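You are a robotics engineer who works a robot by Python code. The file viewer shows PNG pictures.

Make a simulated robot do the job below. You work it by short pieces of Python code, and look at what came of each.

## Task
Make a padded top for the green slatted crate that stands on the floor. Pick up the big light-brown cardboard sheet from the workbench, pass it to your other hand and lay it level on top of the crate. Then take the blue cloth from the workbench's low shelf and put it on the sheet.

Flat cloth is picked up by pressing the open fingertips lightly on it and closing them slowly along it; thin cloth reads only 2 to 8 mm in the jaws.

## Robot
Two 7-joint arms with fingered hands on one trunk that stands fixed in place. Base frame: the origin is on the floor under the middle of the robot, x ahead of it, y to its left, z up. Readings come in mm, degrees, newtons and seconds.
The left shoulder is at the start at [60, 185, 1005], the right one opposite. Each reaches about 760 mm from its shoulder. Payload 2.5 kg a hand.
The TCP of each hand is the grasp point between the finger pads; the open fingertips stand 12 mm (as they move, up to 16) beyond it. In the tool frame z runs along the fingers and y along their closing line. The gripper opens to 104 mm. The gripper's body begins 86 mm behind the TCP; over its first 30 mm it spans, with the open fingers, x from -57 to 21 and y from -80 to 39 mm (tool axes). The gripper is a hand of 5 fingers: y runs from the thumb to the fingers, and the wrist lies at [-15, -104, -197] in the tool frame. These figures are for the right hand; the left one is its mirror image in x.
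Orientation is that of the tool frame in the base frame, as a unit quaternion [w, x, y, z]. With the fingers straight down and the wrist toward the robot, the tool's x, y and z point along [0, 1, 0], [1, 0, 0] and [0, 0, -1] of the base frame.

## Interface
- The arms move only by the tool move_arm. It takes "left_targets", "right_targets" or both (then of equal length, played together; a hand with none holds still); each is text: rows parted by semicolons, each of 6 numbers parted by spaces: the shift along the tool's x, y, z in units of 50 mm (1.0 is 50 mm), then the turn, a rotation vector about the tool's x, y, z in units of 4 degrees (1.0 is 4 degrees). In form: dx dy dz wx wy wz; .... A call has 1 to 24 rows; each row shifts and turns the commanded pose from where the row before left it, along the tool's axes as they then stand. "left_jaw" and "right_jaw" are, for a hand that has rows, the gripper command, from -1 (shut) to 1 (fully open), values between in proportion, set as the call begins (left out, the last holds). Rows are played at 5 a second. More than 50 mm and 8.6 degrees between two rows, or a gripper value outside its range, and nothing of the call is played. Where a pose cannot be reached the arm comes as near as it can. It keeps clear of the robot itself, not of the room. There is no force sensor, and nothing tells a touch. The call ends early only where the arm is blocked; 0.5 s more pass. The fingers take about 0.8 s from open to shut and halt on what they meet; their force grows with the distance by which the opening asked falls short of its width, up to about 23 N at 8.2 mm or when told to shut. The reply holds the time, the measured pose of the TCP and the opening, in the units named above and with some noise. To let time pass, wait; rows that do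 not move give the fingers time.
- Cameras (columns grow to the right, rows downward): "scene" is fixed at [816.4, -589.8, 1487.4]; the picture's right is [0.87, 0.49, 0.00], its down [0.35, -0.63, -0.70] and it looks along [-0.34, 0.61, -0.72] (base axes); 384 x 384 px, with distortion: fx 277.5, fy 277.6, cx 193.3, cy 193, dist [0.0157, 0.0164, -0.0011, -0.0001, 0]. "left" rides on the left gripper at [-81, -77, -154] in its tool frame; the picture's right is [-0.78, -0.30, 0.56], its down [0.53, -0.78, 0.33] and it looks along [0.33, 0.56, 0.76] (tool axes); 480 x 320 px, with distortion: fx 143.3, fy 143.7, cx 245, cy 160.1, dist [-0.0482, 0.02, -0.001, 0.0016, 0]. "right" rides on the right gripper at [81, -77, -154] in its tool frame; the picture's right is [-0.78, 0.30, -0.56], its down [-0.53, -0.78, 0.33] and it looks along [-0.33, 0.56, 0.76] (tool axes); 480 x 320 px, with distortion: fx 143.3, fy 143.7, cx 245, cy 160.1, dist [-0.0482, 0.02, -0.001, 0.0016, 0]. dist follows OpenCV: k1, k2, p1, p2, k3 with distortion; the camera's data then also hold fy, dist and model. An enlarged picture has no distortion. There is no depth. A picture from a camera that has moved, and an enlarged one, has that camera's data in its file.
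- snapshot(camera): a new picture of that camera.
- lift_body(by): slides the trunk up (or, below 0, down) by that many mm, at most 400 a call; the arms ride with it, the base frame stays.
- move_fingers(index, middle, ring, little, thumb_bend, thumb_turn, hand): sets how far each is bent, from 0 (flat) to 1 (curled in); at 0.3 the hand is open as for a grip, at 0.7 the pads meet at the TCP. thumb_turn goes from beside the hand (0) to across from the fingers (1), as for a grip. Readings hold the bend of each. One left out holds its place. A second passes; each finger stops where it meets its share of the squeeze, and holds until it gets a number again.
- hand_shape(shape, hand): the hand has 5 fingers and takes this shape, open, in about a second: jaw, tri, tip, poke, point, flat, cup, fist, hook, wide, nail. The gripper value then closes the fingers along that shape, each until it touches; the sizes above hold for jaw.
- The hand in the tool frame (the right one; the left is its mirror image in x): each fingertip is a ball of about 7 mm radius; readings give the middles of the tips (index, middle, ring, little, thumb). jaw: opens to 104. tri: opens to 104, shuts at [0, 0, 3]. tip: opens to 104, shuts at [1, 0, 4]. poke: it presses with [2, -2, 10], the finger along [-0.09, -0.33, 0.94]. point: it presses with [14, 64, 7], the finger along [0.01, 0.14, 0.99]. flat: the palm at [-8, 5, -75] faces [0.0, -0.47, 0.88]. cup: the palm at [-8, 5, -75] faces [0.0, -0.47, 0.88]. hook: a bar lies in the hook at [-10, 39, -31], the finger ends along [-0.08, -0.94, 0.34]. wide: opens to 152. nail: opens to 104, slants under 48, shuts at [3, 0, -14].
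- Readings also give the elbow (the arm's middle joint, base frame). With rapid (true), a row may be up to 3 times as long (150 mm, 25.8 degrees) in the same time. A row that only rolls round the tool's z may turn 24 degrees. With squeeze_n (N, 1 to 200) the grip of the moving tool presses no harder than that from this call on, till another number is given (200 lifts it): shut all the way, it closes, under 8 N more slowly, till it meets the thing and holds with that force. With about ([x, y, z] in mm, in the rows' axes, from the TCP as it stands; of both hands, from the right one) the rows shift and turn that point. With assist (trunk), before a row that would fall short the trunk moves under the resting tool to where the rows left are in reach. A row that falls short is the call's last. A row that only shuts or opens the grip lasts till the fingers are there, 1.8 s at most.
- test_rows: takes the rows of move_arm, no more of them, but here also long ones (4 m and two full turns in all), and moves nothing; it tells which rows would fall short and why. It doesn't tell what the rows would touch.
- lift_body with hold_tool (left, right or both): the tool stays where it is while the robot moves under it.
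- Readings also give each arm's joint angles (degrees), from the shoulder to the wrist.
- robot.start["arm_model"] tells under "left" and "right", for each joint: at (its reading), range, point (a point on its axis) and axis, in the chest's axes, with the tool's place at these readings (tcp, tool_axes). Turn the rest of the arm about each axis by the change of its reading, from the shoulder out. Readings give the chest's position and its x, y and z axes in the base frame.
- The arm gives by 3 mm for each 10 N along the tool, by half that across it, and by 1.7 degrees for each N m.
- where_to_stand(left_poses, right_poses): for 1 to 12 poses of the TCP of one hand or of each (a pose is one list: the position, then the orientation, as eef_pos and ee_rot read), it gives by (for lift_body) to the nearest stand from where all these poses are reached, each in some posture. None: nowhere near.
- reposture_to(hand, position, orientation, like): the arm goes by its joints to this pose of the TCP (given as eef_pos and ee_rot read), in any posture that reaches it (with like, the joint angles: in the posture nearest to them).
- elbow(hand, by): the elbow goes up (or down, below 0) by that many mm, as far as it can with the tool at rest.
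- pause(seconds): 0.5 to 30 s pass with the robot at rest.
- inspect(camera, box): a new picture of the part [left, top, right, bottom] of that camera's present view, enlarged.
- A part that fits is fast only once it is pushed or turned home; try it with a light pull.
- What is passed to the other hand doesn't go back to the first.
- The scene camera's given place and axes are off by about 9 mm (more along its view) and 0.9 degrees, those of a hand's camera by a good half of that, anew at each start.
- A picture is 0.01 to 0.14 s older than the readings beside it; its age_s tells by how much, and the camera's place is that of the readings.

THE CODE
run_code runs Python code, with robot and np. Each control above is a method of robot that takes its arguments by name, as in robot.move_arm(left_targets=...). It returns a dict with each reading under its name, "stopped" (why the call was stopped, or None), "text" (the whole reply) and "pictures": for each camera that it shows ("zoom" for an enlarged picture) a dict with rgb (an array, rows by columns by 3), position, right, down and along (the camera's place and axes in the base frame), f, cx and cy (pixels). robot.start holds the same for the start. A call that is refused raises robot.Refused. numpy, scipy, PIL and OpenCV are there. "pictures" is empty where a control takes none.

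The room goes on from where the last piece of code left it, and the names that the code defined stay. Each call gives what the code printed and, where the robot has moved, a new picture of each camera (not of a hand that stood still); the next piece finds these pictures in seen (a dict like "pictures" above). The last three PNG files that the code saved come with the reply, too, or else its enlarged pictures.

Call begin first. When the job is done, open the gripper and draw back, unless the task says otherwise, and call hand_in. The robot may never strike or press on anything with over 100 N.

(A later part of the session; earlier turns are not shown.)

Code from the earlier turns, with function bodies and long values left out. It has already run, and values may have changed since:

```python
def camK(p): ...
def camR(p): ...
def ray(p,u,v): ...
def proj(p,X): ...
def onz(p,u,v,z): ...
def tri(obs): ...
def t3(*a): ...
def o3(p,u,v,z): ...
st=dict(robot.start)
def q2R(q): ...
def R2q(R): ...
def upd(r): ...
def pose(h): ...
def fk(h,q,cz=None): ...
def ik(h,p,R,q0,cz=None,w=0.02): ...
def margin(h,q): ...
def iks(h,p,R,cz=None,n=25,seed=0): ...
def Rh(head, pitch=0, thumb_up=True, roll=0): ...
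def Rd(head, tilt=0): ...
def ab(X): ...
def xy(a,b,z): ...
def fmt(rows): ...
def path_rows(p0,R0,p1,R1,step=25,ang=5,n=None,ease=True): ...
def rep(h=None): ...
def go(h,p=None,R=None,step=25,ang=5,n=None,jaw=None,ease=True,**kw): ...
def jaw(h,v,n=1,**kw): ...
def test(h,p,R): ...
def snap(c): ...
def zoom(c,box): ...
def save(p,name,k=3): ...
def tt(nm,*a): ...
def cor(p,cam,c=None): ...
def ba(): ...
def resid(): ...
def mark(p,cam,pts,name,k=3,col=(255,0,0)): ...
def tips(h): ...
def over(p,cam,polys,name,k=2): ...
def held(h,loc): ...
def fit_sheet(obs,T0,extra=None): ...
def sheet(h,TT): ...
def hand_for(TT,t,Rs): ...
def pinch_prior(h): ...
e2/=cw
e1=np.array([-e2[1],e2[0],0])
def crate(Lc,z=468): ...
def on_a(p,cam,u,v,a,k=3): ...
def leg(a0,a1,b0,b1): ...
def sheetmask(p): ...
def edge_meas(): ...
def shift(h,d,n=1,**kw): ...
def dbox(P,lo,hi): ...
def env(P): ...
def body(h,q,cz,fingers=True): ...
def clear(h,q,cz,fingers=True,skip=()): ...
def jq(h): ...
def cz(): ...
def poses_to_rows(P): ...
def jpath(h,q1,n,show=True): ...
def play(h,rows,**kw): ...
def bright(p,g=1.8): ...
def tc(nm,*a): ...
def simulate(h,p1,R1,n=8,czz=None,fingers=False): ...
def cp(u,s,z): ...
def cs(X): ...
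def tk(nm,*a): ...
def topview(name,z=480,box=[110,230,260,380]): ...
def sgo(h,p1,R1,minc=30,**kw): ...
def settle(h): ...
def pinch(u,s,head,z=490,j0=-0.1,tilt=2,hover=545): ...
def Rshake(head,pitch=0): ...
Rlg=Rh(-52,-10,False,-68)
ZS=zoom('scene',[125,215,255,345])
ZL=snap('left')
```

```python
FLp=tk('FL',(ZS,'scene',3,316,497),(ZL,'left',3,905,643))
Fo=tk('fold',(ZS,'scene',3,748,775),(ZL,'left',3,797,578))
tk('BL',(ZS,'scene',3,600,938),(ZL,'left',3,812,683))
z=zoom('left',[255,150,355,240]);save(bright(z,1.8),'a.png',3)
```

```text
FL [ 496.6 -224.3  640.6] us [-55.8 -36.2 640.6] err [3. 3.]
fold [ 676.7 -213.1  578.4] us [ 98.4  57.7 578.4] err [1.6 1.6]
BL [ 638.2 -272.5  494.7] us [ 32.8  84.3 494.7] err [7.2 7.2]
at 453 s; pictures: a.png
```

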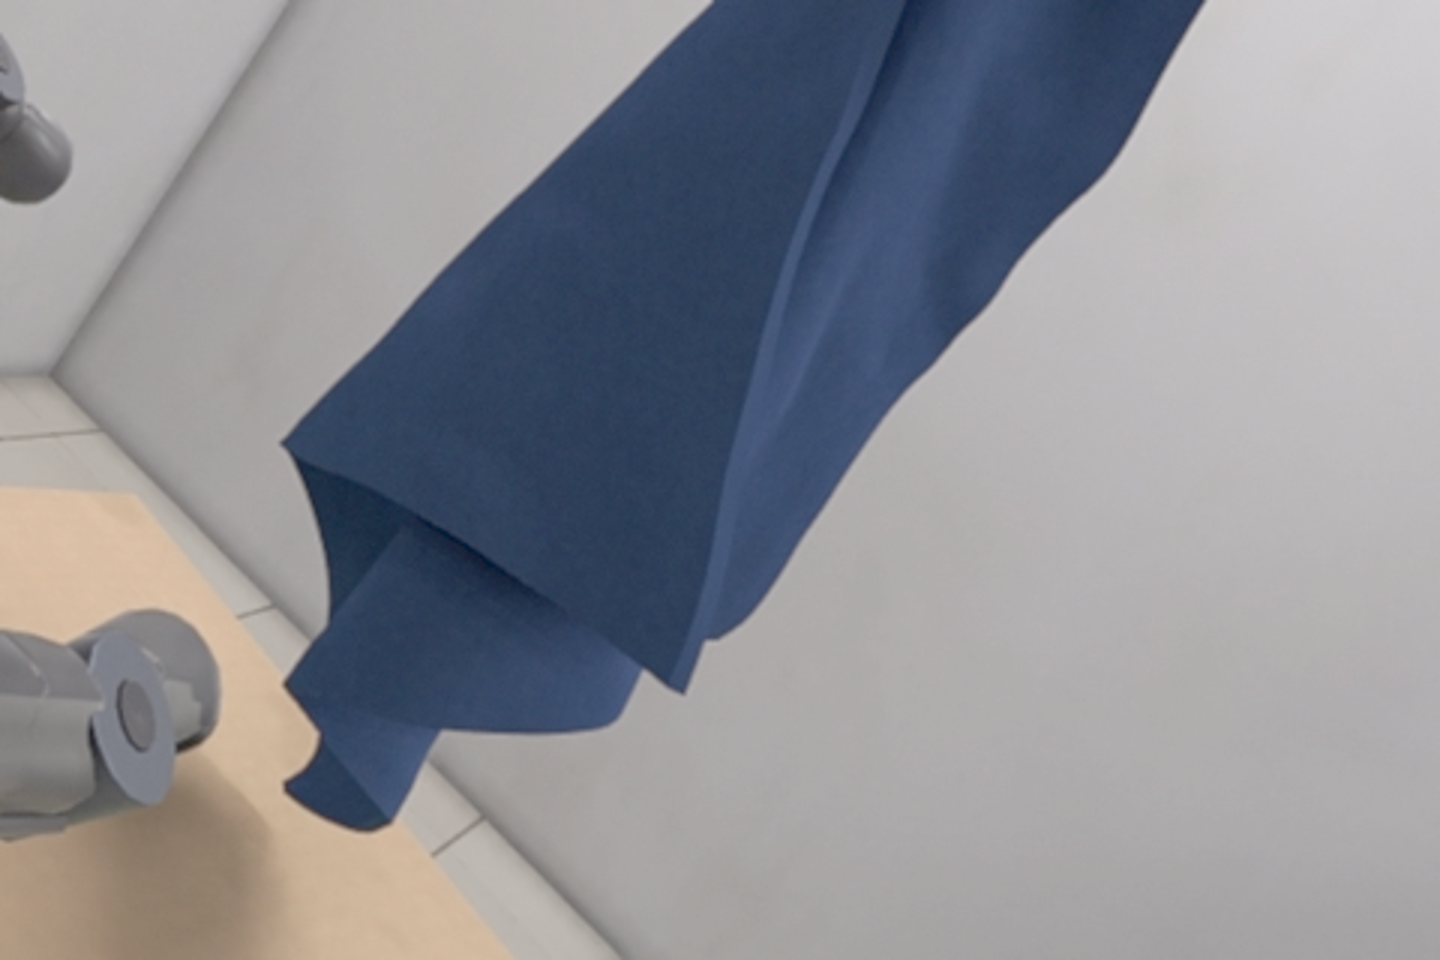

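```python
rep()
ps=snap('scene'); save(ps,'a.png',2)
pl=snap('left'); save(pl,'b.png',2)
pr=snap('right'); save(pr,'c.png',2)
import inspect as _i
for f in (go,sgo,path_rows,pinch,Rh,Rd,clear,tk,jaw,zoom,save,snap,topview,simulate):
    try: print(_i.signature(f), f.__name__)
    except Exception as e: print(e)
```

```text
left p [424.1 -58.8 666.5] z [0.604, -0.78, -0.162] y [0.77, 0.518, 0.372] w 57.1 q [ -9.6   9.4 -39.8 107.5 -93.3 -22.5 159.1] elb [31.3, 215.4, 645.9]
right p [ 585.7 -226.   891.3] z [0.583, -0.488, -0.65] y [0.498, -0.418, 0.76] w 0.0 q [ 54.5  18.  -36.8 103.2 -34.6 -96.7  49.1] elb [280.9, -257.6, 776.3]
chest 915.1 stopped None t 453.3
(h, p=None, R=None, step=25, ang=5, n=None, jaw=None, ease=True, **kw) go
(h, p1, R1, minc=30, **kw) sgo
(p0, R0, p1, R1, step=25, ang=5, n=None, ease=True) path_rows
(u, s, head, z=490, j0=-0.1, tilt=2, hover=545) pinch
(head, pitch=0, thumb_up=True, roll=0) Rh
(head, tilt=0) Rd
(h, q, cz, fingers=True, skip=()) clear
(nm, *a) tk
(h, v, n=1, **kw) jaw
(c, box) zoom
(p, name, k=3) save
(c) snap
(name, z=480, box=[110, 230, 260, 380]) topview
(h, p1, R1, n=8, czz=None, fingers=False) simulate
at 453 s; pictures: a.png, b.png, c.png
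```

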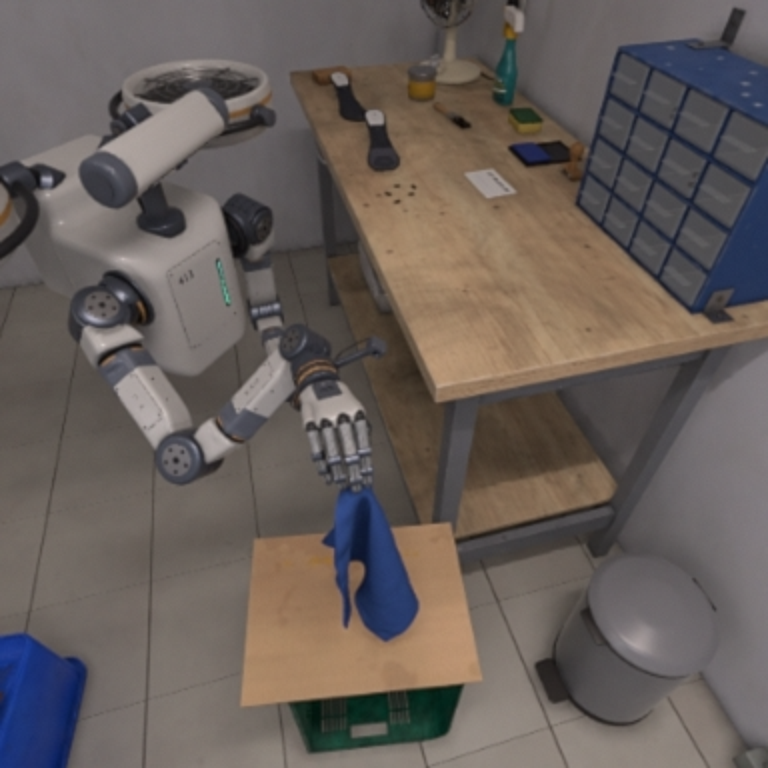

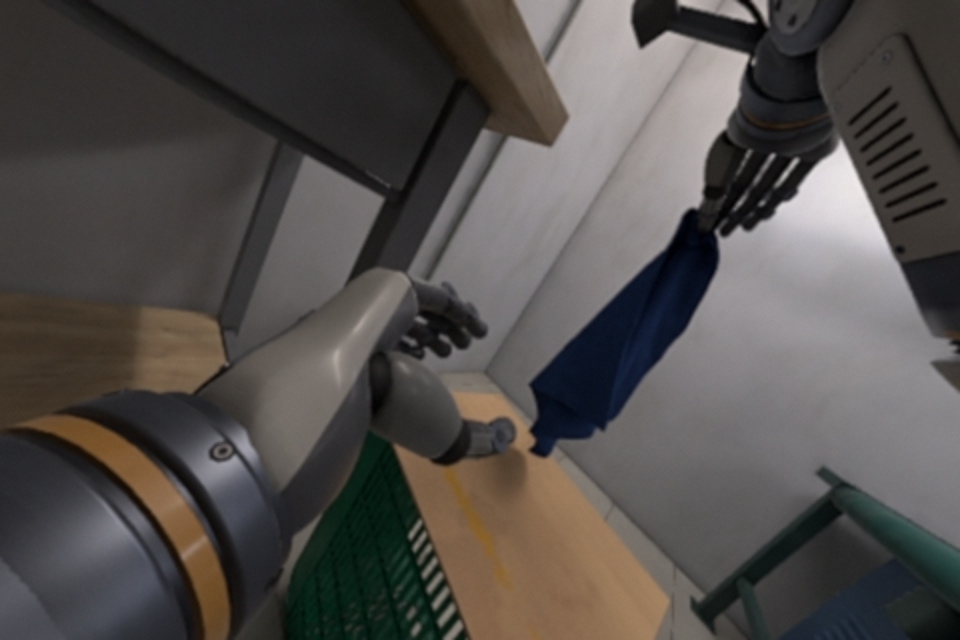

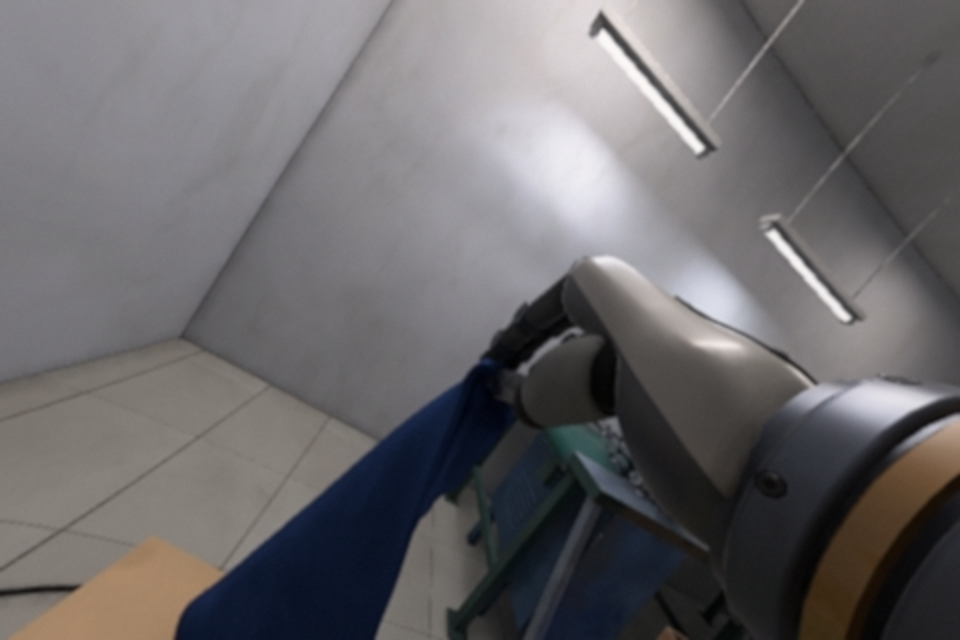

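```python
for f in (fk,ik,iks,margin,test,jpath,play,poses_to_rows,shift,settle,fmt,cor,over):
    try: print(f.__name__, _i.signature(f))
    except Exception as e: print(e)
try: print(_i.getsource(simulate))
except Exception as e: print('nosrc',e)
import dis
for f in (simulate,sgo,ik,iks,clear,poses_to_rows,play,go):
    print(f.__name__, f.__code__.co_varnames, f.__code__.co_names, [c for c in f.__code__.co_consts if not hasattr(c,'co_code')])
print(robot.start['arm_model']['left'] if True else '')
z=zoom('scene',[140,225,230,335]); save(z,'a.png',2)
```

```text
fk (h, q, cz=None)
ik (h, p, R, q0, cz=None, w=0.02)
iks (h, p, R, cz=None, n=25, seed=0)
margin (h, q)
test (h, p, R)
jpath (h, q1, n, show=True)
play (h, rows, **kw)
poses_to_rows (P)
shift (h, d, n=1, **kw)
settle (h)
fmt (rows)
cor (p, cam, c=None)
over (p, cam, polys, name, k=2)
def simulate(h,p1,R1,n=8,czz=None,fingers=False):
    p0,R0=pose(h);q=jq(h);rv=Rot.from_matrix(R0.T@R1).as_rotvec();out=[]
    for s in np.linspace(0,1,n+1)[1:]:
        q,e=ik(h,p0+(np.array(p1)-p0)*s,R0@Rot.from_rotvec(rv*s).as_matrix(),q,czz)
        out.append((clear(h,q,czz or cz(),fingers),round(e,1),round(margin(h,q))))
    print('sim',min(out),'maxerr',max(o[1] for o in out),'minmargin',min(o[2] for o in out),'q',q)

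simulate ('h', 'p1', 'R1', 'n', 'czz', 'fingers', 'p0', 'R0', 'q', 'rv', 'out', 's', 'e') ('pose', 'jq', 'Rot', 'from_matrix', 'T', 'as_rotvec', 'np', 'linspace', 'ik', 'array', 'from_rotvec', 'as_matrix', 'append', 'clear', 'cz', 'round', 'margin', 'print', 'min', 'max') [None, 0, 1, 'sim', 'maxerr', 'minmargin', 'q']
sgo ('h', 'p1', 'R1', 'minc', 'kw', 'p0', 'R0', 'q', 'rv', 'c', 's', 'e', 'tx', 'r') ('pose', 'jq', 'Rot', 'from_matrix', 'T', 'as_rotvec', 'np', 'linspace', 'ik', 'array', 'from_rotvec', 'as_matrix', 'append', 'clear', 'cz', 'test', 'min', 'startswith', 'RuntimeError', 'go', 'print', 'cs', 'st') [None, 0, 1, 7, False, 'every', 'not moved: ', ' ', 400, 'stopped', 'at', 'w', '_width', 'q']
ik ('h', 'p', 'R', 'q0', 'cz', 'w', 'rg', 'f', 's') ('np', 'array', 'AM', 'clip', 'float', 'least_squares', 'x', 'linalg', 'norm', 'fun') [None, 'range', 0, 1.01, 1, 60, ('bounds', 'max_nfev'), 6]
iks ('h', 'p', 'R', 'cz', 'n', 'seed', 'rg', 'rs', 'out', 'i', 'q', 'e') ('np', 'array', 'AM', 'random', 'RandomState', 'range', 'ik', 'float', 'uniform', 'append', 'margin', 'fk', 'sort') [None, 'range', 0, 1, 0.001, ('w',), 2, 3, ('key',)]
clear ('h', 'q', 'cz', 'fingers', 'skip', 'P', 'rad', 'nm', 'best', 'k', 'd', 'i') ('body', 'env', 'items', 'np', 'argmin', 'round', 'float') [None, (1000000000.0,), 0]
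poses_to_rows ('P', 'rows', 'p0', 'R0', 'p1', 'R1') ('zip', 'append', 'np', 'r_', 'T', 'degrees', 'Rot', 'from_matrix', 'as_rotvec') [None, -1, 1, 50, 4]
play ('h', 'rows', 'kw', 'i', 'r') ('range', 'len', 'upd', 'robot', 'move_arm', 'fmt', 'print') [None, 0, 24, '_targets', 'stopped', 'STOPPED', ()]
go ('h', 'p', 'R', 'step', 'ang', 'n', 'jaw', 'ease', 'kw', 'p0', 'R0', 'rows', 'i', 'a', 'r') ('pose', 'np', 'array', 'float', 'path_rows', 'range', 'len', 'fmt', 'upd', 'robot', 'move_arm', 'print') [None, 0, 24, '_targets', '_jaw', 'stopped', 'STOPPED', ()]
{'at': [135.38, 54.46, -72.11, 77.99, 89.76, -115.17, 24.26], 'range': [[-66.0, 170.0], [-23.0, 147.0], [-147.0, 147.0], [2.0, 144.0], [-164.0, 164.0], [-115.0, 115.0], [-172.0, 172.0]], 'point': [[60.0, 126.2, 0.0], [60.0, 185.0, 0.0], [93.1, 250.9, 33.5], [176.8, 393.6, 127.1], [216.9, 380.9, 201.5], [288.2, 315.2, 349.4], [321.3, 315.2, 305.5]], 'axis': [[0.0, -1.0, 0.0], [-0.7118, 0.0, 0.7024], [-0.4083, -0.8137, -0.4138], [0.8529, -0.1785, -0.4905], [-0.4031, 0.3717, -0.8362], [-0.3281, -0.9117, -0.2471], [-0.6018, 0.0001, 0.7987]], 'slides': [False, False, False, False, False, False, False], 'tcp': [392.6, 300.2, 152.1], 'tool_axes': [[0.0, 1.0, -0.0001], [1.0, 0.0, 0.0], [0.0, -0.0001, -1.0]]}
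at 453 s; pictures: a.png
```

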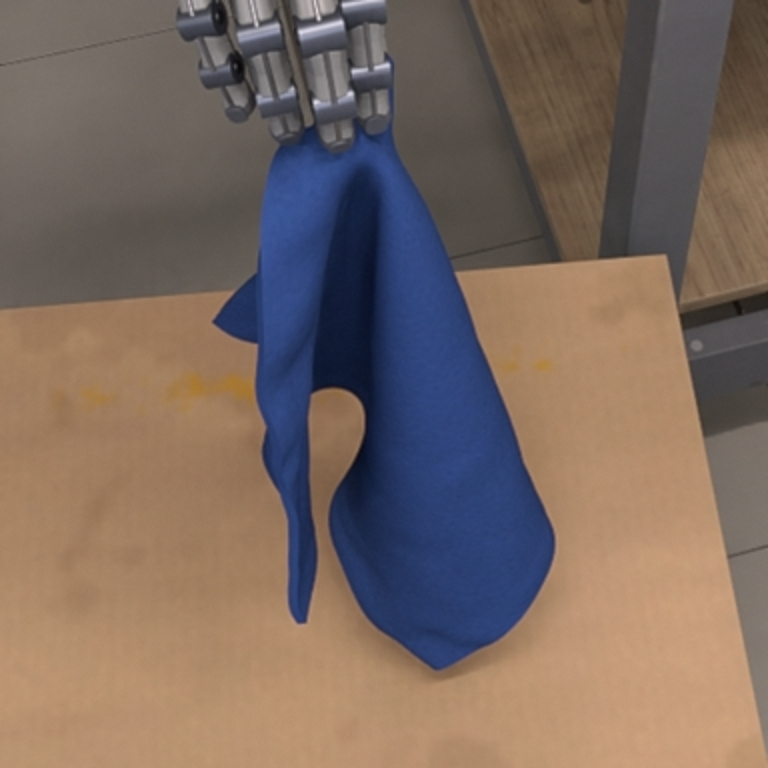

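```python
Pp=cp(-29,-19,656)
for hd in (-52,-45,-40,-30):
  for pit,ro in ((-10,-68),(-10,-80),(0,-68),(-20,-60)):
    R=Rh(hd,pit,False,ro)
    print(hd,pit,ro,R[:,1].round(2),R[:,2].round(2),end=' ')
    simulate('left',Pp,R,n=4)
print(test('left',Pp,Rlg))
```

```text
-52 -10 -68 [0.8 0.5 0.4] [ 0.6 -0.8 -0.2] sim ((131, 'sheet', 'fore'), np.float64(4.4), 1) maxerr 4.4 minmargin 1 q [ 26.6 -16.6 -57.3  55.2 -90.2 -39.6 171. ]
-52 -10 -80 [0.8 0.6 0.2] [ 0.6 -0.8 -0.2] sim ((136, 'sheet', 'kn'), np.float64(0.0), 1) maxerr 0.0 minmargin 1 q [ 20.7 -22.  -46.   57.3 -90.  -34.2 168.1]
-52 0 -68 [0.7 0.6 0.4] [ 0.6 -0.8  0. ] sim ((137, 'sheet', 'fore'), np.float64(34.6), 1) maxerr 34.6 minmargin 1 q [ 25.  -15.5 -57.3  59.2 -90.  -40.7 171. ]
-52 -20 -60 [0.8 0.4 0.5] [ 0.6 -0.7 -0.3] sim ((141, 'leg', 'kn'), np.float64(0.0), 23) maxerr 0.0 minmargin 3 q [ 19.7 -20.2 -43.1  61.3 -93.3 -26.2 147.4]
-45 -10 -68 [0.7 0.6 0.4] [ 0.7 -0.7 -0.2] sim ((125, 'sheet', 'fore'), np.float64(4.0), 1) maxerr 4.0 minmargin 1 q [ 27.  -21.3 -58.5  49.4 -90.3 -48.6 171. ]
-45 -10 -80 [0.7 0.7 0.2] [ 0.7 -0.7 -0.2] sim ((137, 'sheet', 'kn'), np.float64(1.5), 1) maxerr 1.5 minmargin 1 q [ 27.6 -22.  -59.3  52.  -78.1 -50.8 171. ]
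-45 0 -68 [0.7 0.7 0.4] [ 0.7 -0.7  0. ] sim ((132, 'sheet', 'fore'), np.float64(34.1), 1) maxerr 34.1 minmargin 1 q [ 25.7 -19.2 -59.4  54.4 -90.  -49.5 171. ]
-45 -20 -60 [0.7 0.5 0.5] [ 0.7 -0.7 -0.3] sim ((143, 'leg', 'kn'), np.float64(0.0), 23) maxerr 0.0 minmargin 1 q [ 22.1 -22.  -49.2  56.9 -90.6 -39.  149.1]
-40 -10 -68 [0.7 0.7 0.4] [ 0.8 -0.6 -0.2] sim ((125, 'sheet', 'fore'), np.float64(6.5), 1) maxerr 6.5 minmargin 1 q [ 32.6 -22.  -69.7  46.  -77.2 -59.6 171. ]
-40 -10 -80 [0.7 0.7 0.2] [ 0.8 -0.6 -0.2] sim ((140, 'sheet', 'hand'), np.float64(0.0), 2) maxerr 8.0 minmargin 1 q [ 32.5 -22.  -68.3  50.7 -67.3 -60.7 171. ]
-40 0 -68 [0.6 0.7 0.4] [ 0.8 -0.6  0. ] sim ((129, 'sheet', 'fore'), np.float64(34.8), 1) maxerr 34.8 minmargin 1 q [ 26.5 -22.  -60.6  50.5 -89.7 -55.4 171. ]
-40 -20 -60 [0.7 0.6 0.5] [ 0.7 -0.6 -0.3] sim ((142, 'sheet', 'fore'), np.float64(0.0), 1) maxerr 0.0 minmargin 1 q [ 28.2 -22.  -60.1  52.1 -80.5 -51.9 151.5]
-30 -10 -68 [0.5 0.8 0.4] [ 0.8 -0.5 -0.2] sim ((131, 'sheet', 'fore'), np.float64(0.0), 1) maxerr 24.0 minmargin 1 q [ 40.7 -22.  -86.   46.4 -56.4 -74.3 171. ]
-30 -10 -80 [0.5 0.8 0.2] [ 0.8 -0.5 -0.2] sim ((139, 'sheet', 'hand'), np.float64(0.0), 1) maxerr 27.6 minmargin 1 q [ 38.  -22.  -78.3  51.5 -54.3 -73.2 171. ]
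-30 0 -68 [0.5 0.8 0.4] [ 0.9 -0.5  0. ] sim ((124, 'sheet', 'fore'), np.float64(14.1), 1) maxerr 42.6 minmargin 1 q [ 32.5 -22.  -73.2  47.7 -75.9 -69.1 171. ]
-30 -20 -60 [0.6 0.7 0.5] [ 0.8 -0.5 -0.3] sim ((145, 'sheet', 'fore'), np.float64(13.0), 1) maxerr 13.0 minmargin 1 q [ 44.8 -22.  -89.8  48.4 -47.1 -75.1 158.5]
left hand would fall short: row 12 (row 12: the arm would meet the robot's body; short by 16.0 mm and 0.0 degrees; the last pose is in reach with the trunk moved by -50.0 mm; with assist the robot looks for a place from which the rows are in reach)
left fingertips at the last pose, as now bent (base frame): [[558.0, -210.0, 673.0], [561.0, -203.0, 658.0], [562.0, -195.0, 644.0], [559.0, -179.0, 633.0], [503.0, -244.0, 641.0]]
at 453 s; pictures: scene
```

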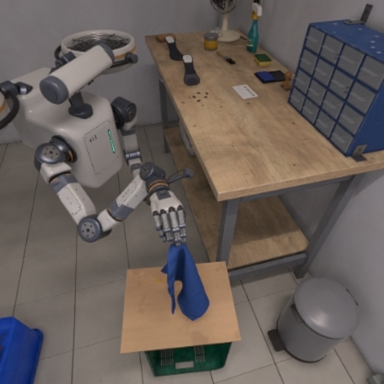

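```python
pR,RR=pose('right')
for czz in (915,860,830):
  for d in ((0,0,0),(-30,45,0),(-20,60,0)):
    d=np.array(d,float)
    print('cz',czz,'d',d)
    simulate('right',pR+d,RR,n=3,czz=czz)
    for hd,pit,ro in ((-52,-20,-62),(-42,-20,-62),(-42,-15,-75)):
        print('   ',hd,pit,ro,end=' '); simulate('left',Pp+d,Rh(hd,pit,False,ro),n=4,czz=czz)
```

```text
cz 915 d [0. 0. 0.]
sim ((55, 'top', 'cam'), np.float64(0.0), 18) maxerr 0.0 minmargin 18 q [ 54.6  17.9 -36.7 103.2 -34.4 -96.8  48.9]
    -52 -20 -62 sim ((141, 'leg', 'kn'), np.float64(0.0), 24) maxerr 0.0 minmargin 2 q [ 19.2 -20.9 -42.5  61.7 -91.1 -26.6 145.8]
    -42 -20 -62 sim ((144, 'leg', 'kn'), np.float64(0.0), 22) maxerr 0.0 minmargin 1 q [ 25.9 -22.  -56.1  54.3 -82.5 -47.8 150.4]
    -42 -15 -75 sim ((145, 'sheet', 'kn'), np.float64(0.1), 1) maxerr 0.1 minmargin 1 q [ 31.5 -22.  -65.5  51.2 -69.7 -57.2 163.9]
cz 915 d [-30.  45.   0.]
sim ((45, 'top', 'cam'), np.float64(0.0), 10) maxerr 0.0 minmargin 10 q [  54.9   12.6  -41.8  107.3  -39.9 -105.3   47.3]
    -52 -20 -62 sim ((142, 'leg', 'kn'), np.float64(0.0), 23) maxerr 0.0 minmargin 10 q [  8.9 -12.9 -42.1  80.2 -80.  -24.  131.6]
    -42 -20 -62 sim ((145, 'leg', 'kn'), np.float64(0.0), 24) maxerr 0.0 minmargin 3 q [  6.5 -19.8 -41.9  75.2 -94.3 -34.4 139.3]
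    -42 -15 -75 sim ((145, 'sheet', 'kn'), np.float64(0.0), 1) maxerr 0.0 minmargin 1 q [  6.4 -22.  -42.2  73.2 -92.7 -39.  150.4]
cz 915 d [-20.  60.   0.]
sim ((29, 'top', 'cam'), np.float64(0.0), 10) maxerr 0.0 minmargin 10 q [  56.4    9.8  -43.   103.   -40.8 -104.6   48.7]
    -52 -20 -62 sim ((135, 'leg', 'kn'), np.float64(0.0), 22) maxerr 0.0 minmargin 13 q [ 10.4 -10.2 -41.7  81.2 -76.  -23.6 130.5]
    -42 -20 -62 sim ((140, 'leg', 'kn'), np.float64(0.0), 18) maxerr 0.0 minmargin 5 q [  7.2 -17.9 -40.4  76.9 -91.4 -32.7 137.8]
    -42 -15 -75 sim ((143, 'leg', 'kn'), np.float64(0.0), 21) maxerr 0.0 minmargin 2 q [  6.2 -21.  -39.4  75.1 -91.5 -36.  148.7]
cz 860 d [0. 0. 0.]
sim ((55, 'top', 'cam'), np.float64(0.0), 16) maxerr 0.0 minmargin 16 q [ 63.1  15.8 -34.7 100.8 -31.4 -99.4  42.8]
    -52 -20 -62 sim ((141, 'leg', 'kn'), np.float64(0.0), 30) maxerr 0.0 minmargin 6 q [ 24.6 -16.5 -50.3  73.3 -63.9 -35.3 125.8]
    -42 -20 -62 sim ((144, 'leg', 'kn'), np.float64(0.0), 27) maxerr 0.0 minmargin 1 q [ 25.2 -22.  -53.3  67.  -73.2 -48.1 133.6]
    -42 -15 -75 sim ((145, 'sheet', 'kn'), np.float64(0.0), 1) maxerr 0.0 minmargin 1 q [ 29.4 -22.  -59.   64.2 -66.4 -56.9 148.2]
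cz 860 d [-30.  45.   0.]
sim ((45, 'top', 'cam'), np.float64(0.0), 7) maxerr 0.0 minmargin 7 q [  63.7   10.5  -39.5  105.   -36.5 -107.9   41.5]
    -52 -20 -62 sim ((142, 'leg', 'kn'), np.float64(0.0), 31) maxerr 0.0 minmargin 16 q [ 18.   -6.6 -52.1  90.4 -56.7 -38.3 118.3]
    -42 -20 -62 sim ((145, 'leg', 'kn'), np.float64(0.0), 29) maxerr 0.0 minmargin 7 q [ 12.9 -15.6 -50.   85.7 -72.4 -44.4 122.7]
    -42 -15 -75 sim ((145, 'sheet', 'kn'), np.float64(0.0), 3) maxerr 0.0 minmargin 3 q [ 10.2 -19.9 -47.6  83.7 -75.5 -46.  134.2]
cz 860 d [-20.  60.   0.]
sim ((29, 'top', 'cam'), np.float64(0.0), 8) maxerr 0.0 minmargin 8 q [  65.     7.8  -40.7  100.6  -37.4 -107.    43.1]
    -52 -20 -62 sim ((135, 'leg', 'kn'), np.float64(0.0), 29) maxerr 0.0 minmargin 19 q [ 19.5  -3.7 -51.5  91.4 -53.8 -37.8 118.4]
    -42 -20 -62 sim ((140, 'leg', 'kn'), np.float64(0.0), 23) maxerr 0.0 minmargin 10 q [ 14.1 -13.1 -48.9  87.3 -69.2 -43.7 121.7]
    -42 -15 -75 sim ((143, 'leg', 'kn'), np.float64(0.0), 28) maxerr 0.0 minmargin 5 q [ 11.3 -17.6 -46.3  85.5 -72.3 -45.1 132.8]
cz 830 d [0. 0. 0.]
sim ((55, 'top', 'cam'), np.float64(0.0), 15) maxerr 0.0 minmargin 15 q [  68.    14.6  -33.7   98.5  -29.9 -100.4   39.9]
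    -52 -20 -62 sim ((141, 'leg', 'kn'), np.float64(0.0), 29) maxerr 0.0 minmargin 8 q [ 28.2 -15.2 -52.7  78.1 -54.7 -40.4 119.6]
    -42 -20 -62 sim ((144, 'leg', 'kn'), np.float64(0.0), 28) maxerr 0.0 minmargin 1 q [ 26.9 -22.  -53.5  72.  -66.9 -50.5 126.3]
    -42 -15 -75 sim ((145, 'sheet', 'kn'), np.float64(0.0), 1) maxerr 0.0 minmargin 1 q [ 31.1 -22.  -58.7  69.3 -61.7 -59.2 141.8]
cz 830 d [-30.  45.   0.]
sim ((45, 'top', 'cam'), np.float64(0.0), 6) maxerr 0.0 minmargin 6 q [  68.8    9.3  -38.3  102.6  -34.7 -108.9   38.8]
    -52 -20 -62 sim ((142, 'leg', 'kn'), np.float64(0.0), 26) maxerr 0.0 minmargin 18 q [ 22.2  -5.5 -54.4  94.8 -49.2 -44.2 113.6]
    -42 -20 -62 sim ((145, 'leg', 'kn'), np.float64(0.0), 27) maxerr 0.0 minmargin 9 q [ 17.  -14.5 -52.7  90.2 -64.5 -50.  116.8]
    -42 -15 -75 sim ((145, 'sheet', 'kn'), np.float64(0.0), 4) maxerr 0.0 minmargin 4 q [ 13.7 -19.2 -50.2  88.2 -68.2 -51.2 128.1]
cz 830 d [-20.  60.   0.]
sim ((29, 'top', 'cam'), np.float64(0.0), 7) maxerr 0.0 minmargin 7 q [  69.9    6.7  -39.4   98.3  -35.6 -107.9   40.5]
    -52 -20 -62 sim ((135, 'leg', 'kn'), np.float64(0.0), 30) maxerr 0.0 minmargin 20 q [ 23.6  -2.6 -53.6  95.8 -46.4 -43.6 113.8]
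    -42 -20 -62 sim ((140, 'leg', 'kn'), np.float64(0.0), 25) maxerr 0.0 minmargin 11 q [ 18.2 -11.9 -51.6  91.7 -61.4 -49.4 116.1]
    -42 -15 -75 sim ((143, 'leg', 'kn'), np.float64(0.0), 27) maxerr 0.0 minmargin 6 q [ 14.9 -16.7 -48.8  89.9 -65.  -50.5 126.8]
at 453 s; pictures: none, as the robot has not moved
```

```python
r=upd(robot.lift_body(by=-55,hold_tool='both')); print(r['stopped'],cz())
pR,RR=pose('right')
sgo('right',pR+np.array([-28,25,0]),RR,minc=40,step=12)
Pp2=Pp+np.array([-28,25,0])
Rlg=Rh(-50,-18,False,-70)
pre=Pp2-75*Rlg[:,2]-6*Rlg[:,1]
sgo('left',pre,Rlg,jaw=0.7,step=20)
rep()
zs=zoom('scene',[130,215,230,330]); save(zs,'a.png',1)
pl=snap('left'); zl=zoom('left',[200,120,350,260]); save(zl,'b.png',1)
save(pl,'c.png',2)
```

```text
None 860.6
right at [  7.7 -18.8 891.3] w 0.0 q [  61.9   12.8  -36.7  106.6  -35.6 -105.5   40.4] (57, 'top', 'cam')
left at [ -49.5 -126.5  676.2] w 87.5 q [ 30.    6.6 -73.5 107.6 -46.9 -68.8 132.7] (124, 'handle', 'upper')
left p [ 450.  -146.7  676.2] z [0.614, -0.723, -0.317] y [0.786, 0.525, 0.326] w 87.5 q [ 30.    6.6 -73.5 107.6 -46.9 -68.8 132.7] elb [200.7, 197.5, 626.1]
right p [ 558.8 -202.3  891. ] z [0.583, -0.49, -0.648] y [0.496, -0.418, 0.761] w 0.0 q [  62.    12.8  -36.7  106.5  -35.5 -105.6   40.4] elb [300.5, -230.7, 749.5]
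chest 860.6 stopped None t 459.5
at 460 s; pictures: scene, right, left, a.png, b.png, c.png
```

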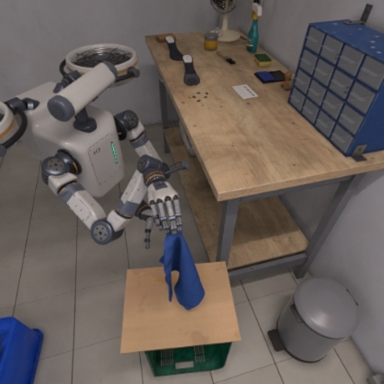

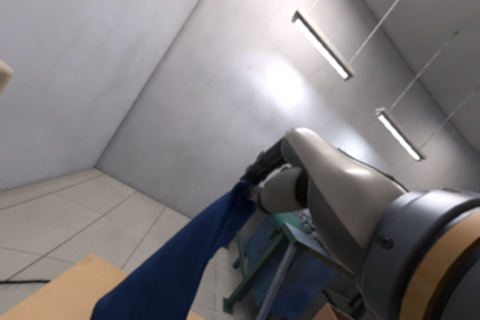

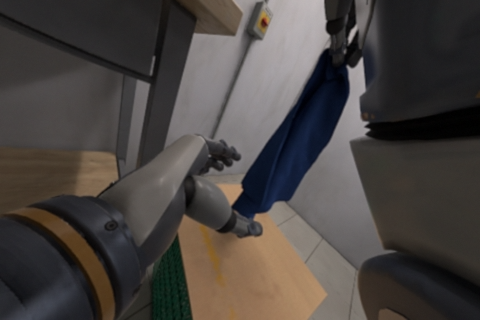

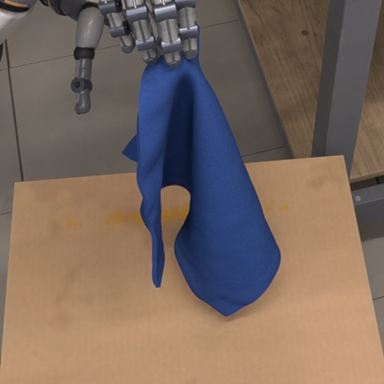

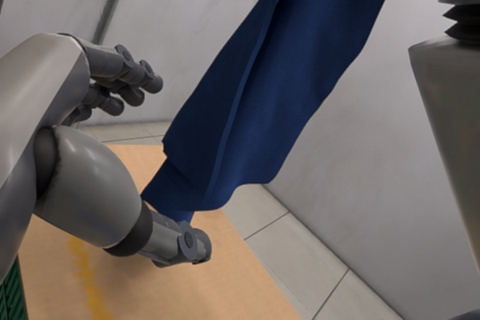

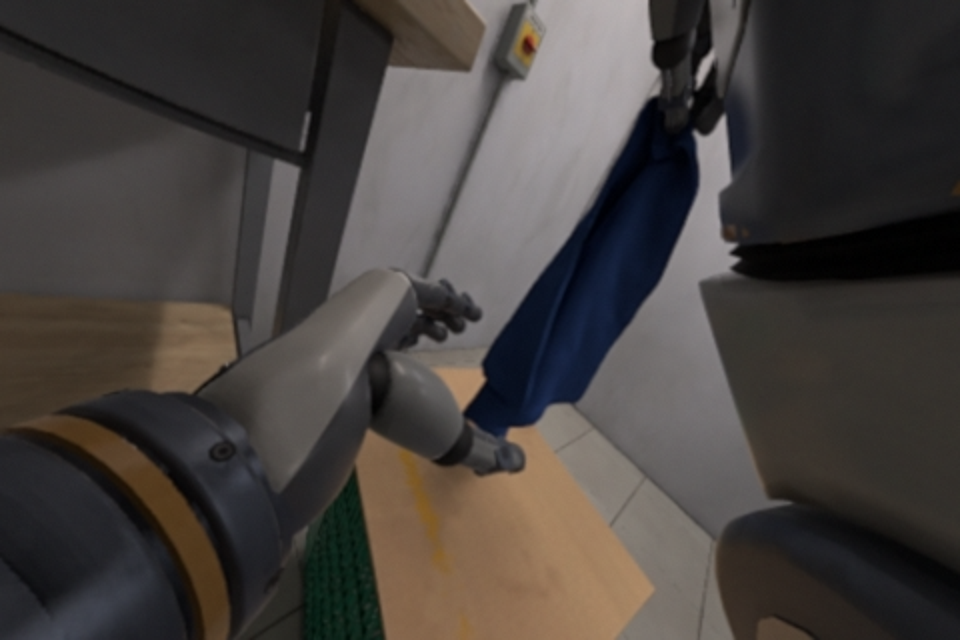

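```python
T=tk('FL',(zs,'scene',1,122,152),(zl,'left',1,210,196))
print(T)
pL,RL=pose('left')
print('tip in tool',RL.T@(T-pL))
print('cam',pL+RL@np.array([-81,-77,-154]), 'r elbow',st['right_elbow'] if 'right_elbow' in st else list(st.keys()))
bis=0.76*np.r_[e1[:2],0]+0.486*np.r_[e2[:2],0]+np.array([0,0,0.433])
Pp2=T+34*bis
print(Pp2, cs(Pp2), RL.T@(Pp2-pL))
print(test('left',Pp2,Rlg))
save(bright(zl,0.55),'b.png',2) if False else None
```

```text
FL [ 469.8 -196.2  643.2] us [-61.6 -74.5 643.2] err [1.8 1.8]
[ 469.8 -196.2  643.2]
tip in tool [  8.5 -21.2  58.5]
cam [ 289.3 -112.3  772.1] r elbow [300.5, -230.7, 749.5]
[ 500.5 -195.   657.9] [-35.8 -58.  657.9] [-1.9  8.4 71.7]
every row is in reach
left fingertips at the last pose, as now bent (base frame): [[542.0, -174.0, 679.0], [544.0, -167.0, 664.0], [543.0, -158.0, 650.0], [534.0, -139.0, 642.0], [461.0, -225.0, 641.0]]
at 460 s; pictures: scene
```

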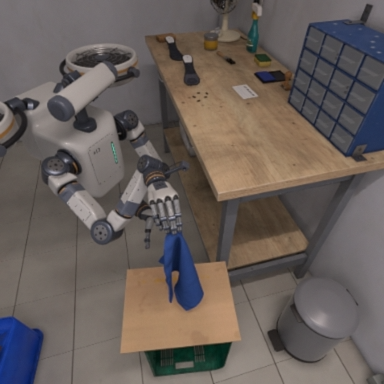

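```python
def dense(h,q,czz):
    p,R,J=fk(h,q,czz);sx=1 if h=='right' else -1;pts=[];rad=[];nm=[]
    for a,b,r,n_ in [(J[1],J[3],50,'upper'),(J[3],J[5],42,'fore')]:
        for s in np.linspace(0,1,14): pts.append(a+(b-a)*s);rad.append(r);nm.append(n_)
    P,r2,n2=body(h,q,czz,False)
    return np.r_[np.array(pts),P[12:]],np.r_[rad,r2[12:]],nm+n2[12:]
def gap(ql,qr,czz):
    A,ra,na=dense('left',ql,czz);B,rb,nb=dense('right',qr,czz)
    D=np.linalg.norm(A[:,None]-B[None],axis=2)-ra[:,None]-rb[None]
    i,j=np.unravel_index(D.argmin(),D.shape);return round(D[i,j]),na[i],nb[j]
print('now',gap(jq('left'),jq('right'),cz()))
pR,RR=pose('right')
qrs=[]
for dq in (-20,0,20,40,60):
    q0=jq('right').copy();q0[1]+=dq
    q,e=ik('right',pR,RR,q0,cz(),w=0.05);q,e=ik('right',pR,RR,q,cz(),w=0.001)
    qrs.append(q);print(dq,q,round(e,1),margin('right',q),fk('right',q)[2][3])
for hd,pit,ro in ((-50,-18,-70),(-50,-18,-85),(-50,-10,-85),(-58,-15,-80),(-58,-10,-70)):
    ql,e=ik('left',Pp2,Rh(hd,pit,False,ro),jq('left'),cz())
    print(hd,pit,ro,ql,round(e,1),[gap(ql,q,cz()) for q in qrs])
```

```text
now (22, 'cam', 'fore')
-20 [  59.4    9.3  -32.6  106.3  -39.6 -102.5   36.7] 0.0 12.459298084758643 [ 299.5 -217.8  738.6]
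0 [  62.    12.9  -36.6  106.3  -35.4 -105.4   40.5] 0.0 9.640004298346824 [ 302.3 -233.9  750. ]
20 [  64.4   15.9  -40.1  106.3  -31.7 -107.5   43.8] 0.0 7.505706085222755 [ 304.  -246.4  760.6]
40 [  66.6   18.2  -43.2  106.3  -28.5 -109.1   46.8] 0.0 5.876945794888115 [ 305.1 -256.4  770.3]
60 [  68.6   20.1  -46.   106.3  -25.6 -110.4   49.4] 0.0 4.619665992306011 [ 305.7 -264.3  779. ]
-50 -18 -70 [ 35.5  -3.8 -72.3  85.4 -48.2 -60.4 141. ] 0.0 [(-21, 'cam', 'fore'), (-8, 'cam', 'fore'), (4, 'cam', 'fore'), (14, 'cam', 'fore'), (22, 'cam', 'fore')]
-50 -18 -85 [ 32.9  -8.1 -66.9  86.5 -41.2 -65.3 141.8] 0.0 [(-22, 'cam', 'fore'), (-13, 'cam', 'fore'), (-4, 'cam', 'fore'), (4, 'cam', 'fore'), (11, 'cam', 'fore')]
-50 -10 -85 [ 31.7  -6.8 -69.2  83.5 -50.5 -60.9 155. ] 0.0 [(-10, 'cam', 'fore'), (2, 'cam', 'fore'), (12, 'cam', 'fore'), (22, 'cam', 'fore'), (30, 'cam', 'fore')]
-58 -15 -80 [ 34.7  -0.7 -68.8  88.6 -41.  -53.1 144.1] 0.0 [(-3, 'cam', 'fore'), (9, 'cam', 'fore'), (19, 'cam', 'fore'), (27, 'cam', 'fore'), (34, 'cam', 'fore')]
-58 -10 -70 [ 36.3   1.5 -74.1  83.6 -57.1 -48.9 157.3] 0.0 [(13, 'cam', 'fore'), (27, 'cam', 'fore'), (39, 'cam', 'fore'), (49, 'cam', 'fore'), (57, 'cam', 'fore')]
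at 460 s; pictures: none, as the robot has not moved
```

```python
r=upd(robot.elbow(hand='right',by=14)); print(r['stopped'], jq('right'))
Rlg=Rh(-58,-10,False,-70)
tgt=Pp2-5*Rlg[:,1]
sgo('left',tgt-60*Rlg[:,2],Rlg,step=20)
print(gap(jq('left'),jq('right'),cz()))
sgo('left',tgt,Rlg,step=15)
print(gap(jq('left'),jq('right'),cz()))
rep()
zs=zoom('scene',[130,215,230,330]); save(zs,'a.png',2)
zl=zoom('left',[190,110,340,260]); save(zl,'b.png',2)
```

```text
None [  64.7   16.3  -40.9  106.6  -31.3 -108.    44.4]
left at [ -37.2 -118.5  667.6] w 87.5 q [ 31.4  12.8 -73.8 101.  -55.6 -51.7 152.2] (107, 'handle', 'upper')
(72, 'cam', 'fore')
left at [-42.  -58.3 655.8] w 87.5 q [ 35.2   0.8 -73.8  83.9 -57.4 -49.3 156.5] (123, 'handle', 'upper')
(38, 'cam', 'fore')
left p [ 495.2 -198.4  655.8] z [0.522, -0.834, -0.176] y [0.83, 0.45, 0.329] w 87.5 q [ 35.2   0.8 -73.8  83.9 -57.4 -49.3 156.5] elb [219.7, 168.7, 642.5]
right p [ 558.9 -202.4  891.2] z [0.586, -0.489, -0.645] y [0.493, -0.416, 0.764] w 0.0 q [  64.8   16.3  -40.8  106.6  -31.3 -107.9   44.3] elb [303.9, -247.6, 759.1]
chest 860.6 stopped None t 464.4
at 465 s; pictures: scene, left, a.png, b.png
```

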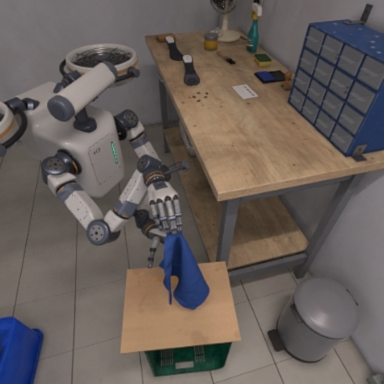

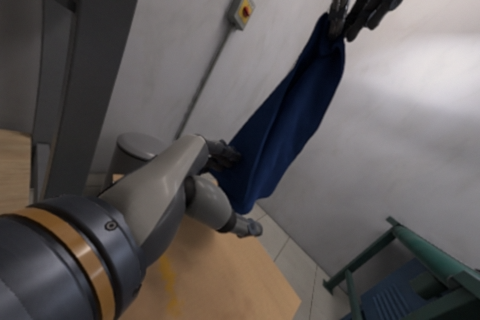

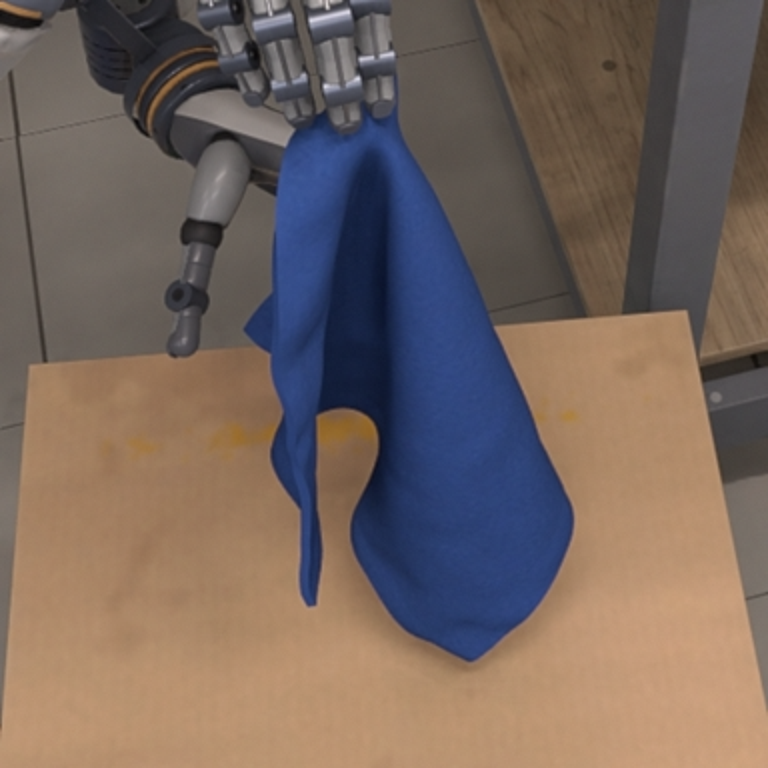

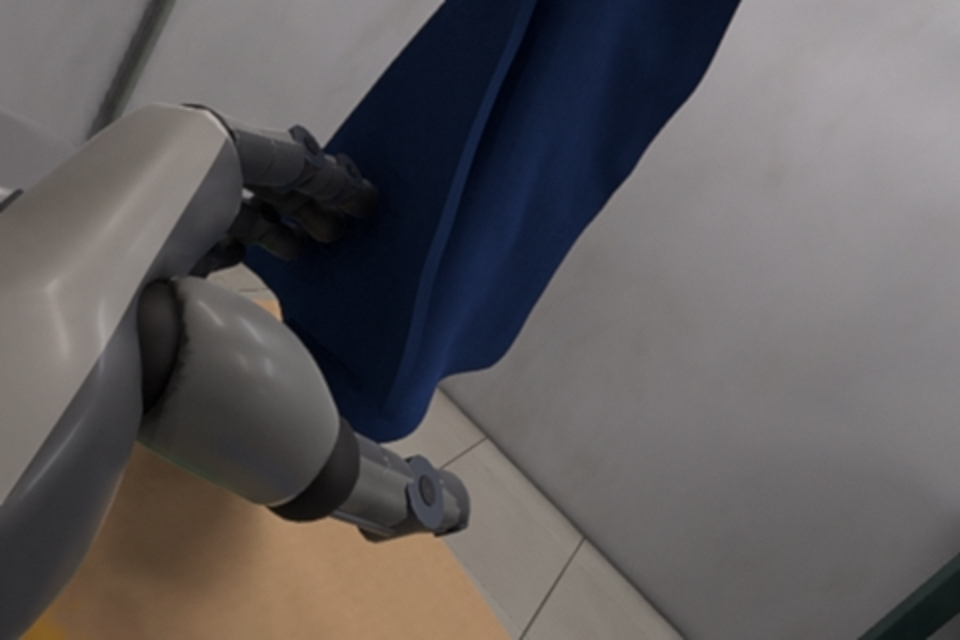

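```python
T=tk('FL',(zs,'scene',2,246,330),(zl,'left',2,383,420))
pL,RL=pose('left')
print('tip in tool',RL.T@(T-pL))
E=tk('edge',(zs,'scene',2,270,292),(zl,'left',2,430,270)); print(RL.T@(E-pL))
print(tips('left'))
im=np.clip((zl['rgb']/255.)**0.5*255,0,255).astype('uint8')
from PIL import Image
Image.fromarray(im).resize((im.shape[1]*2,im.shape[0]*2),Image.LANCZOS).save('b.png')
```

```text
FL [ 475.2 -206.3  635.9] us [-63.  -63.2 635.9] err [0.1 0.1]
tip in tool [ 12.1 -26.7  -0.3]
edge [ 491.3 -200.1  678.6] us [-46.2 -59.1 678.6] err [2. 2.]
[-22.4   3.5  -4.7]
[[ 538.  -180.8  677.1]
 [ 541.7 -175.6  661.8]
 [ 542.6 -167.7  646.6]
 [ 537.4 -148.9  636.1]
 [ 454.1 -224.3  638.4]]
at 465 s; pictures: b.png
```

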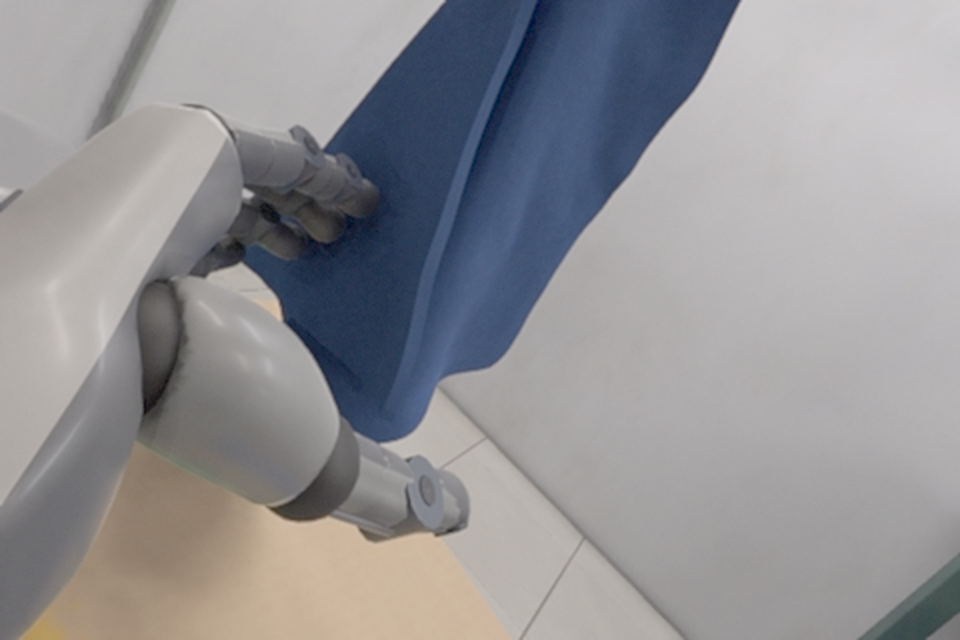

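```python
print({k:v for k,v in st.items() if 'left' in k and 'bend' in k.lower()})
r=upd(robot.move_fingers(index=0.12,middle=0.12,ring=0.12,little=0.12,hand='left'))
r=upd(robot.move_fingers(thumb_bend=0.62,hand='left'))
pL,RL=pose('left'); print((tips('left')-pL)@RL); print(tips('left'))
zs=zoom('scene',[130,215,230,330]); save(zs,'a.png',2)
zl=zoom('left',[190,110,340,260])
def gsave(z,name,k=2,g=0.5):
    im=np.clip((z['rgb']/255.)**g*255,0,255).astype('uint8')
    Image.fromarray(im).resize((im.shape[1]*k,im.shape[0]*k),Image.LANCZOS).save(name)
gsave(zl,'b.png')
```

```text
{'left_bend': [0.36, 0.36, 0.36, 0.37, 0.37, 0.98]}
[[ -9.4  83.5 -10.8]
 [ 11.2  87.7  -6.9]
 [ 29.7  83.8 -11.9]
 [ 48.9  70.1 -29. ]
 [ -1.8 -36.9   6.4]]
[[ 557.1 -154.7  693.7]
 [ 566.6 -149.5  675.3]
 [ 564.3 -141.2  657.7]
 [ 547.8 -127.   638.4]
 [ 467.4 -220.7  644.1]]
at 470 s; pictures: scene, left, a.png, b.png
```

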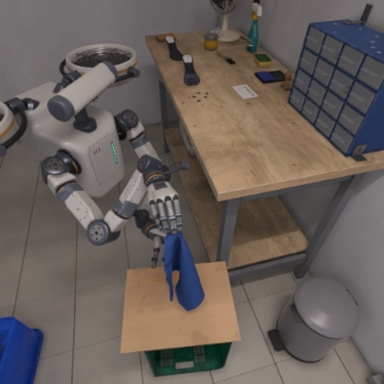

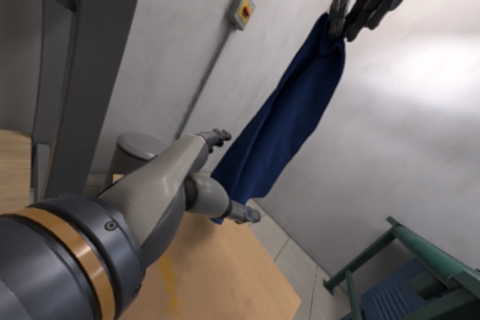

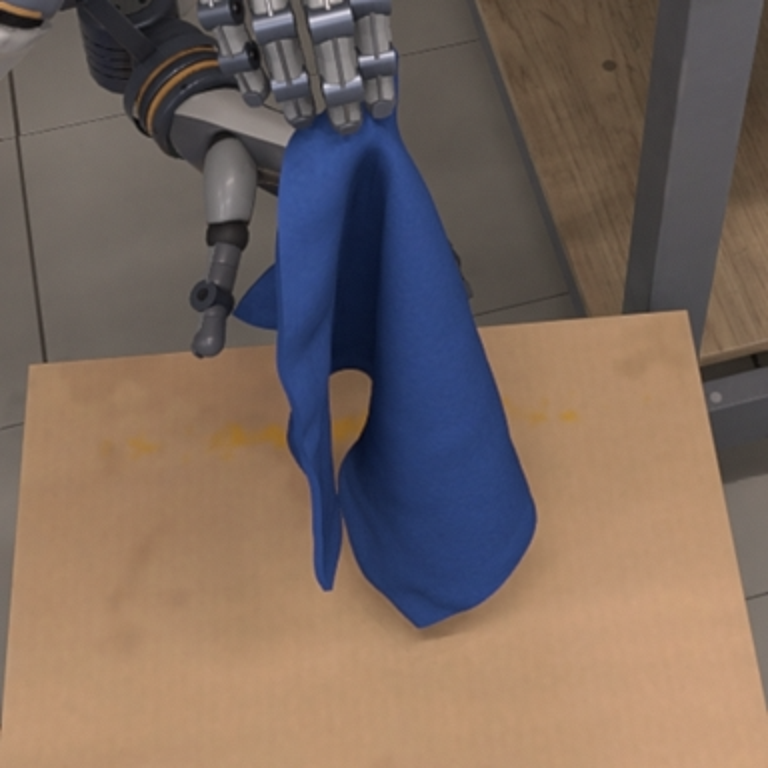

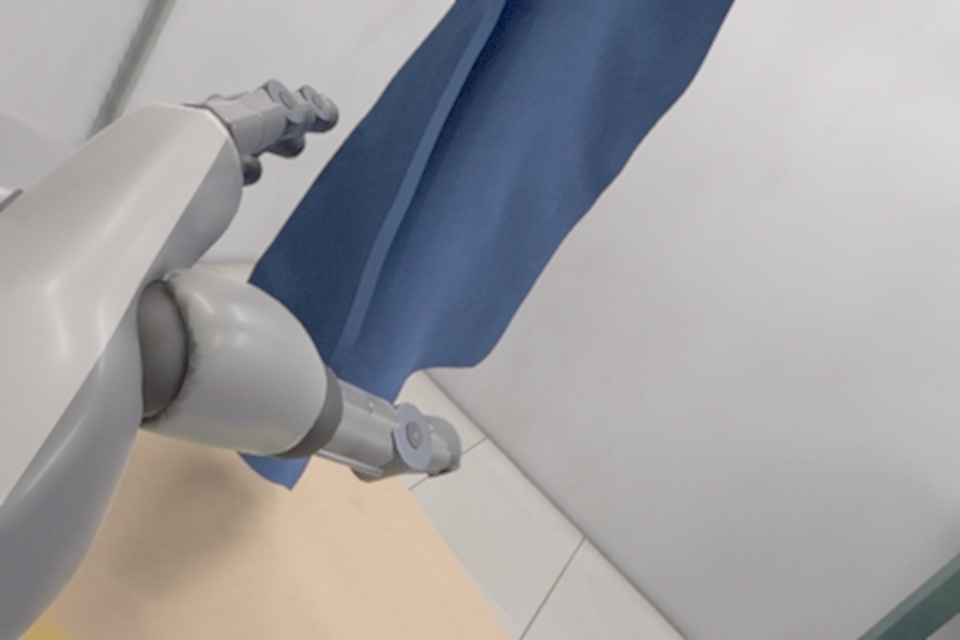

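```python
print(st['left_bend'])
pL,RL=pose('left')
go('left',pL+12*RL[:,2]-4*RL[:,0],RL,n=2)
r=upd(robot.move_fingers(thumb_bend=0.7,hand='left'))
print(st['left_bend'])
pL,RL=pose('left'); print((tips('left')-pL)@RL)
zs=zoom('scene',[130,215,230,330]); save(zs,'a.png',2)
zl=zoom('left',[190,110,340,260]); gsave(zl,'b.png')
```

```text
[0.13, 0.12, 0.12, 0.12, 0.33, 1.0]
[0.13, 0.12, 0.12, 0.12, 0.77, 1.0]
[[ -9.4  83.5 -10.8]
 [ 11.2  87.7  -6.9]
 [ 29.7  83.8 -11.9]
 [ 48.9  70.1 -29. ]
 [ -3.1 -22.5   7.3]]
at 476 s; pictures: scene, left, a.png, b.png
```

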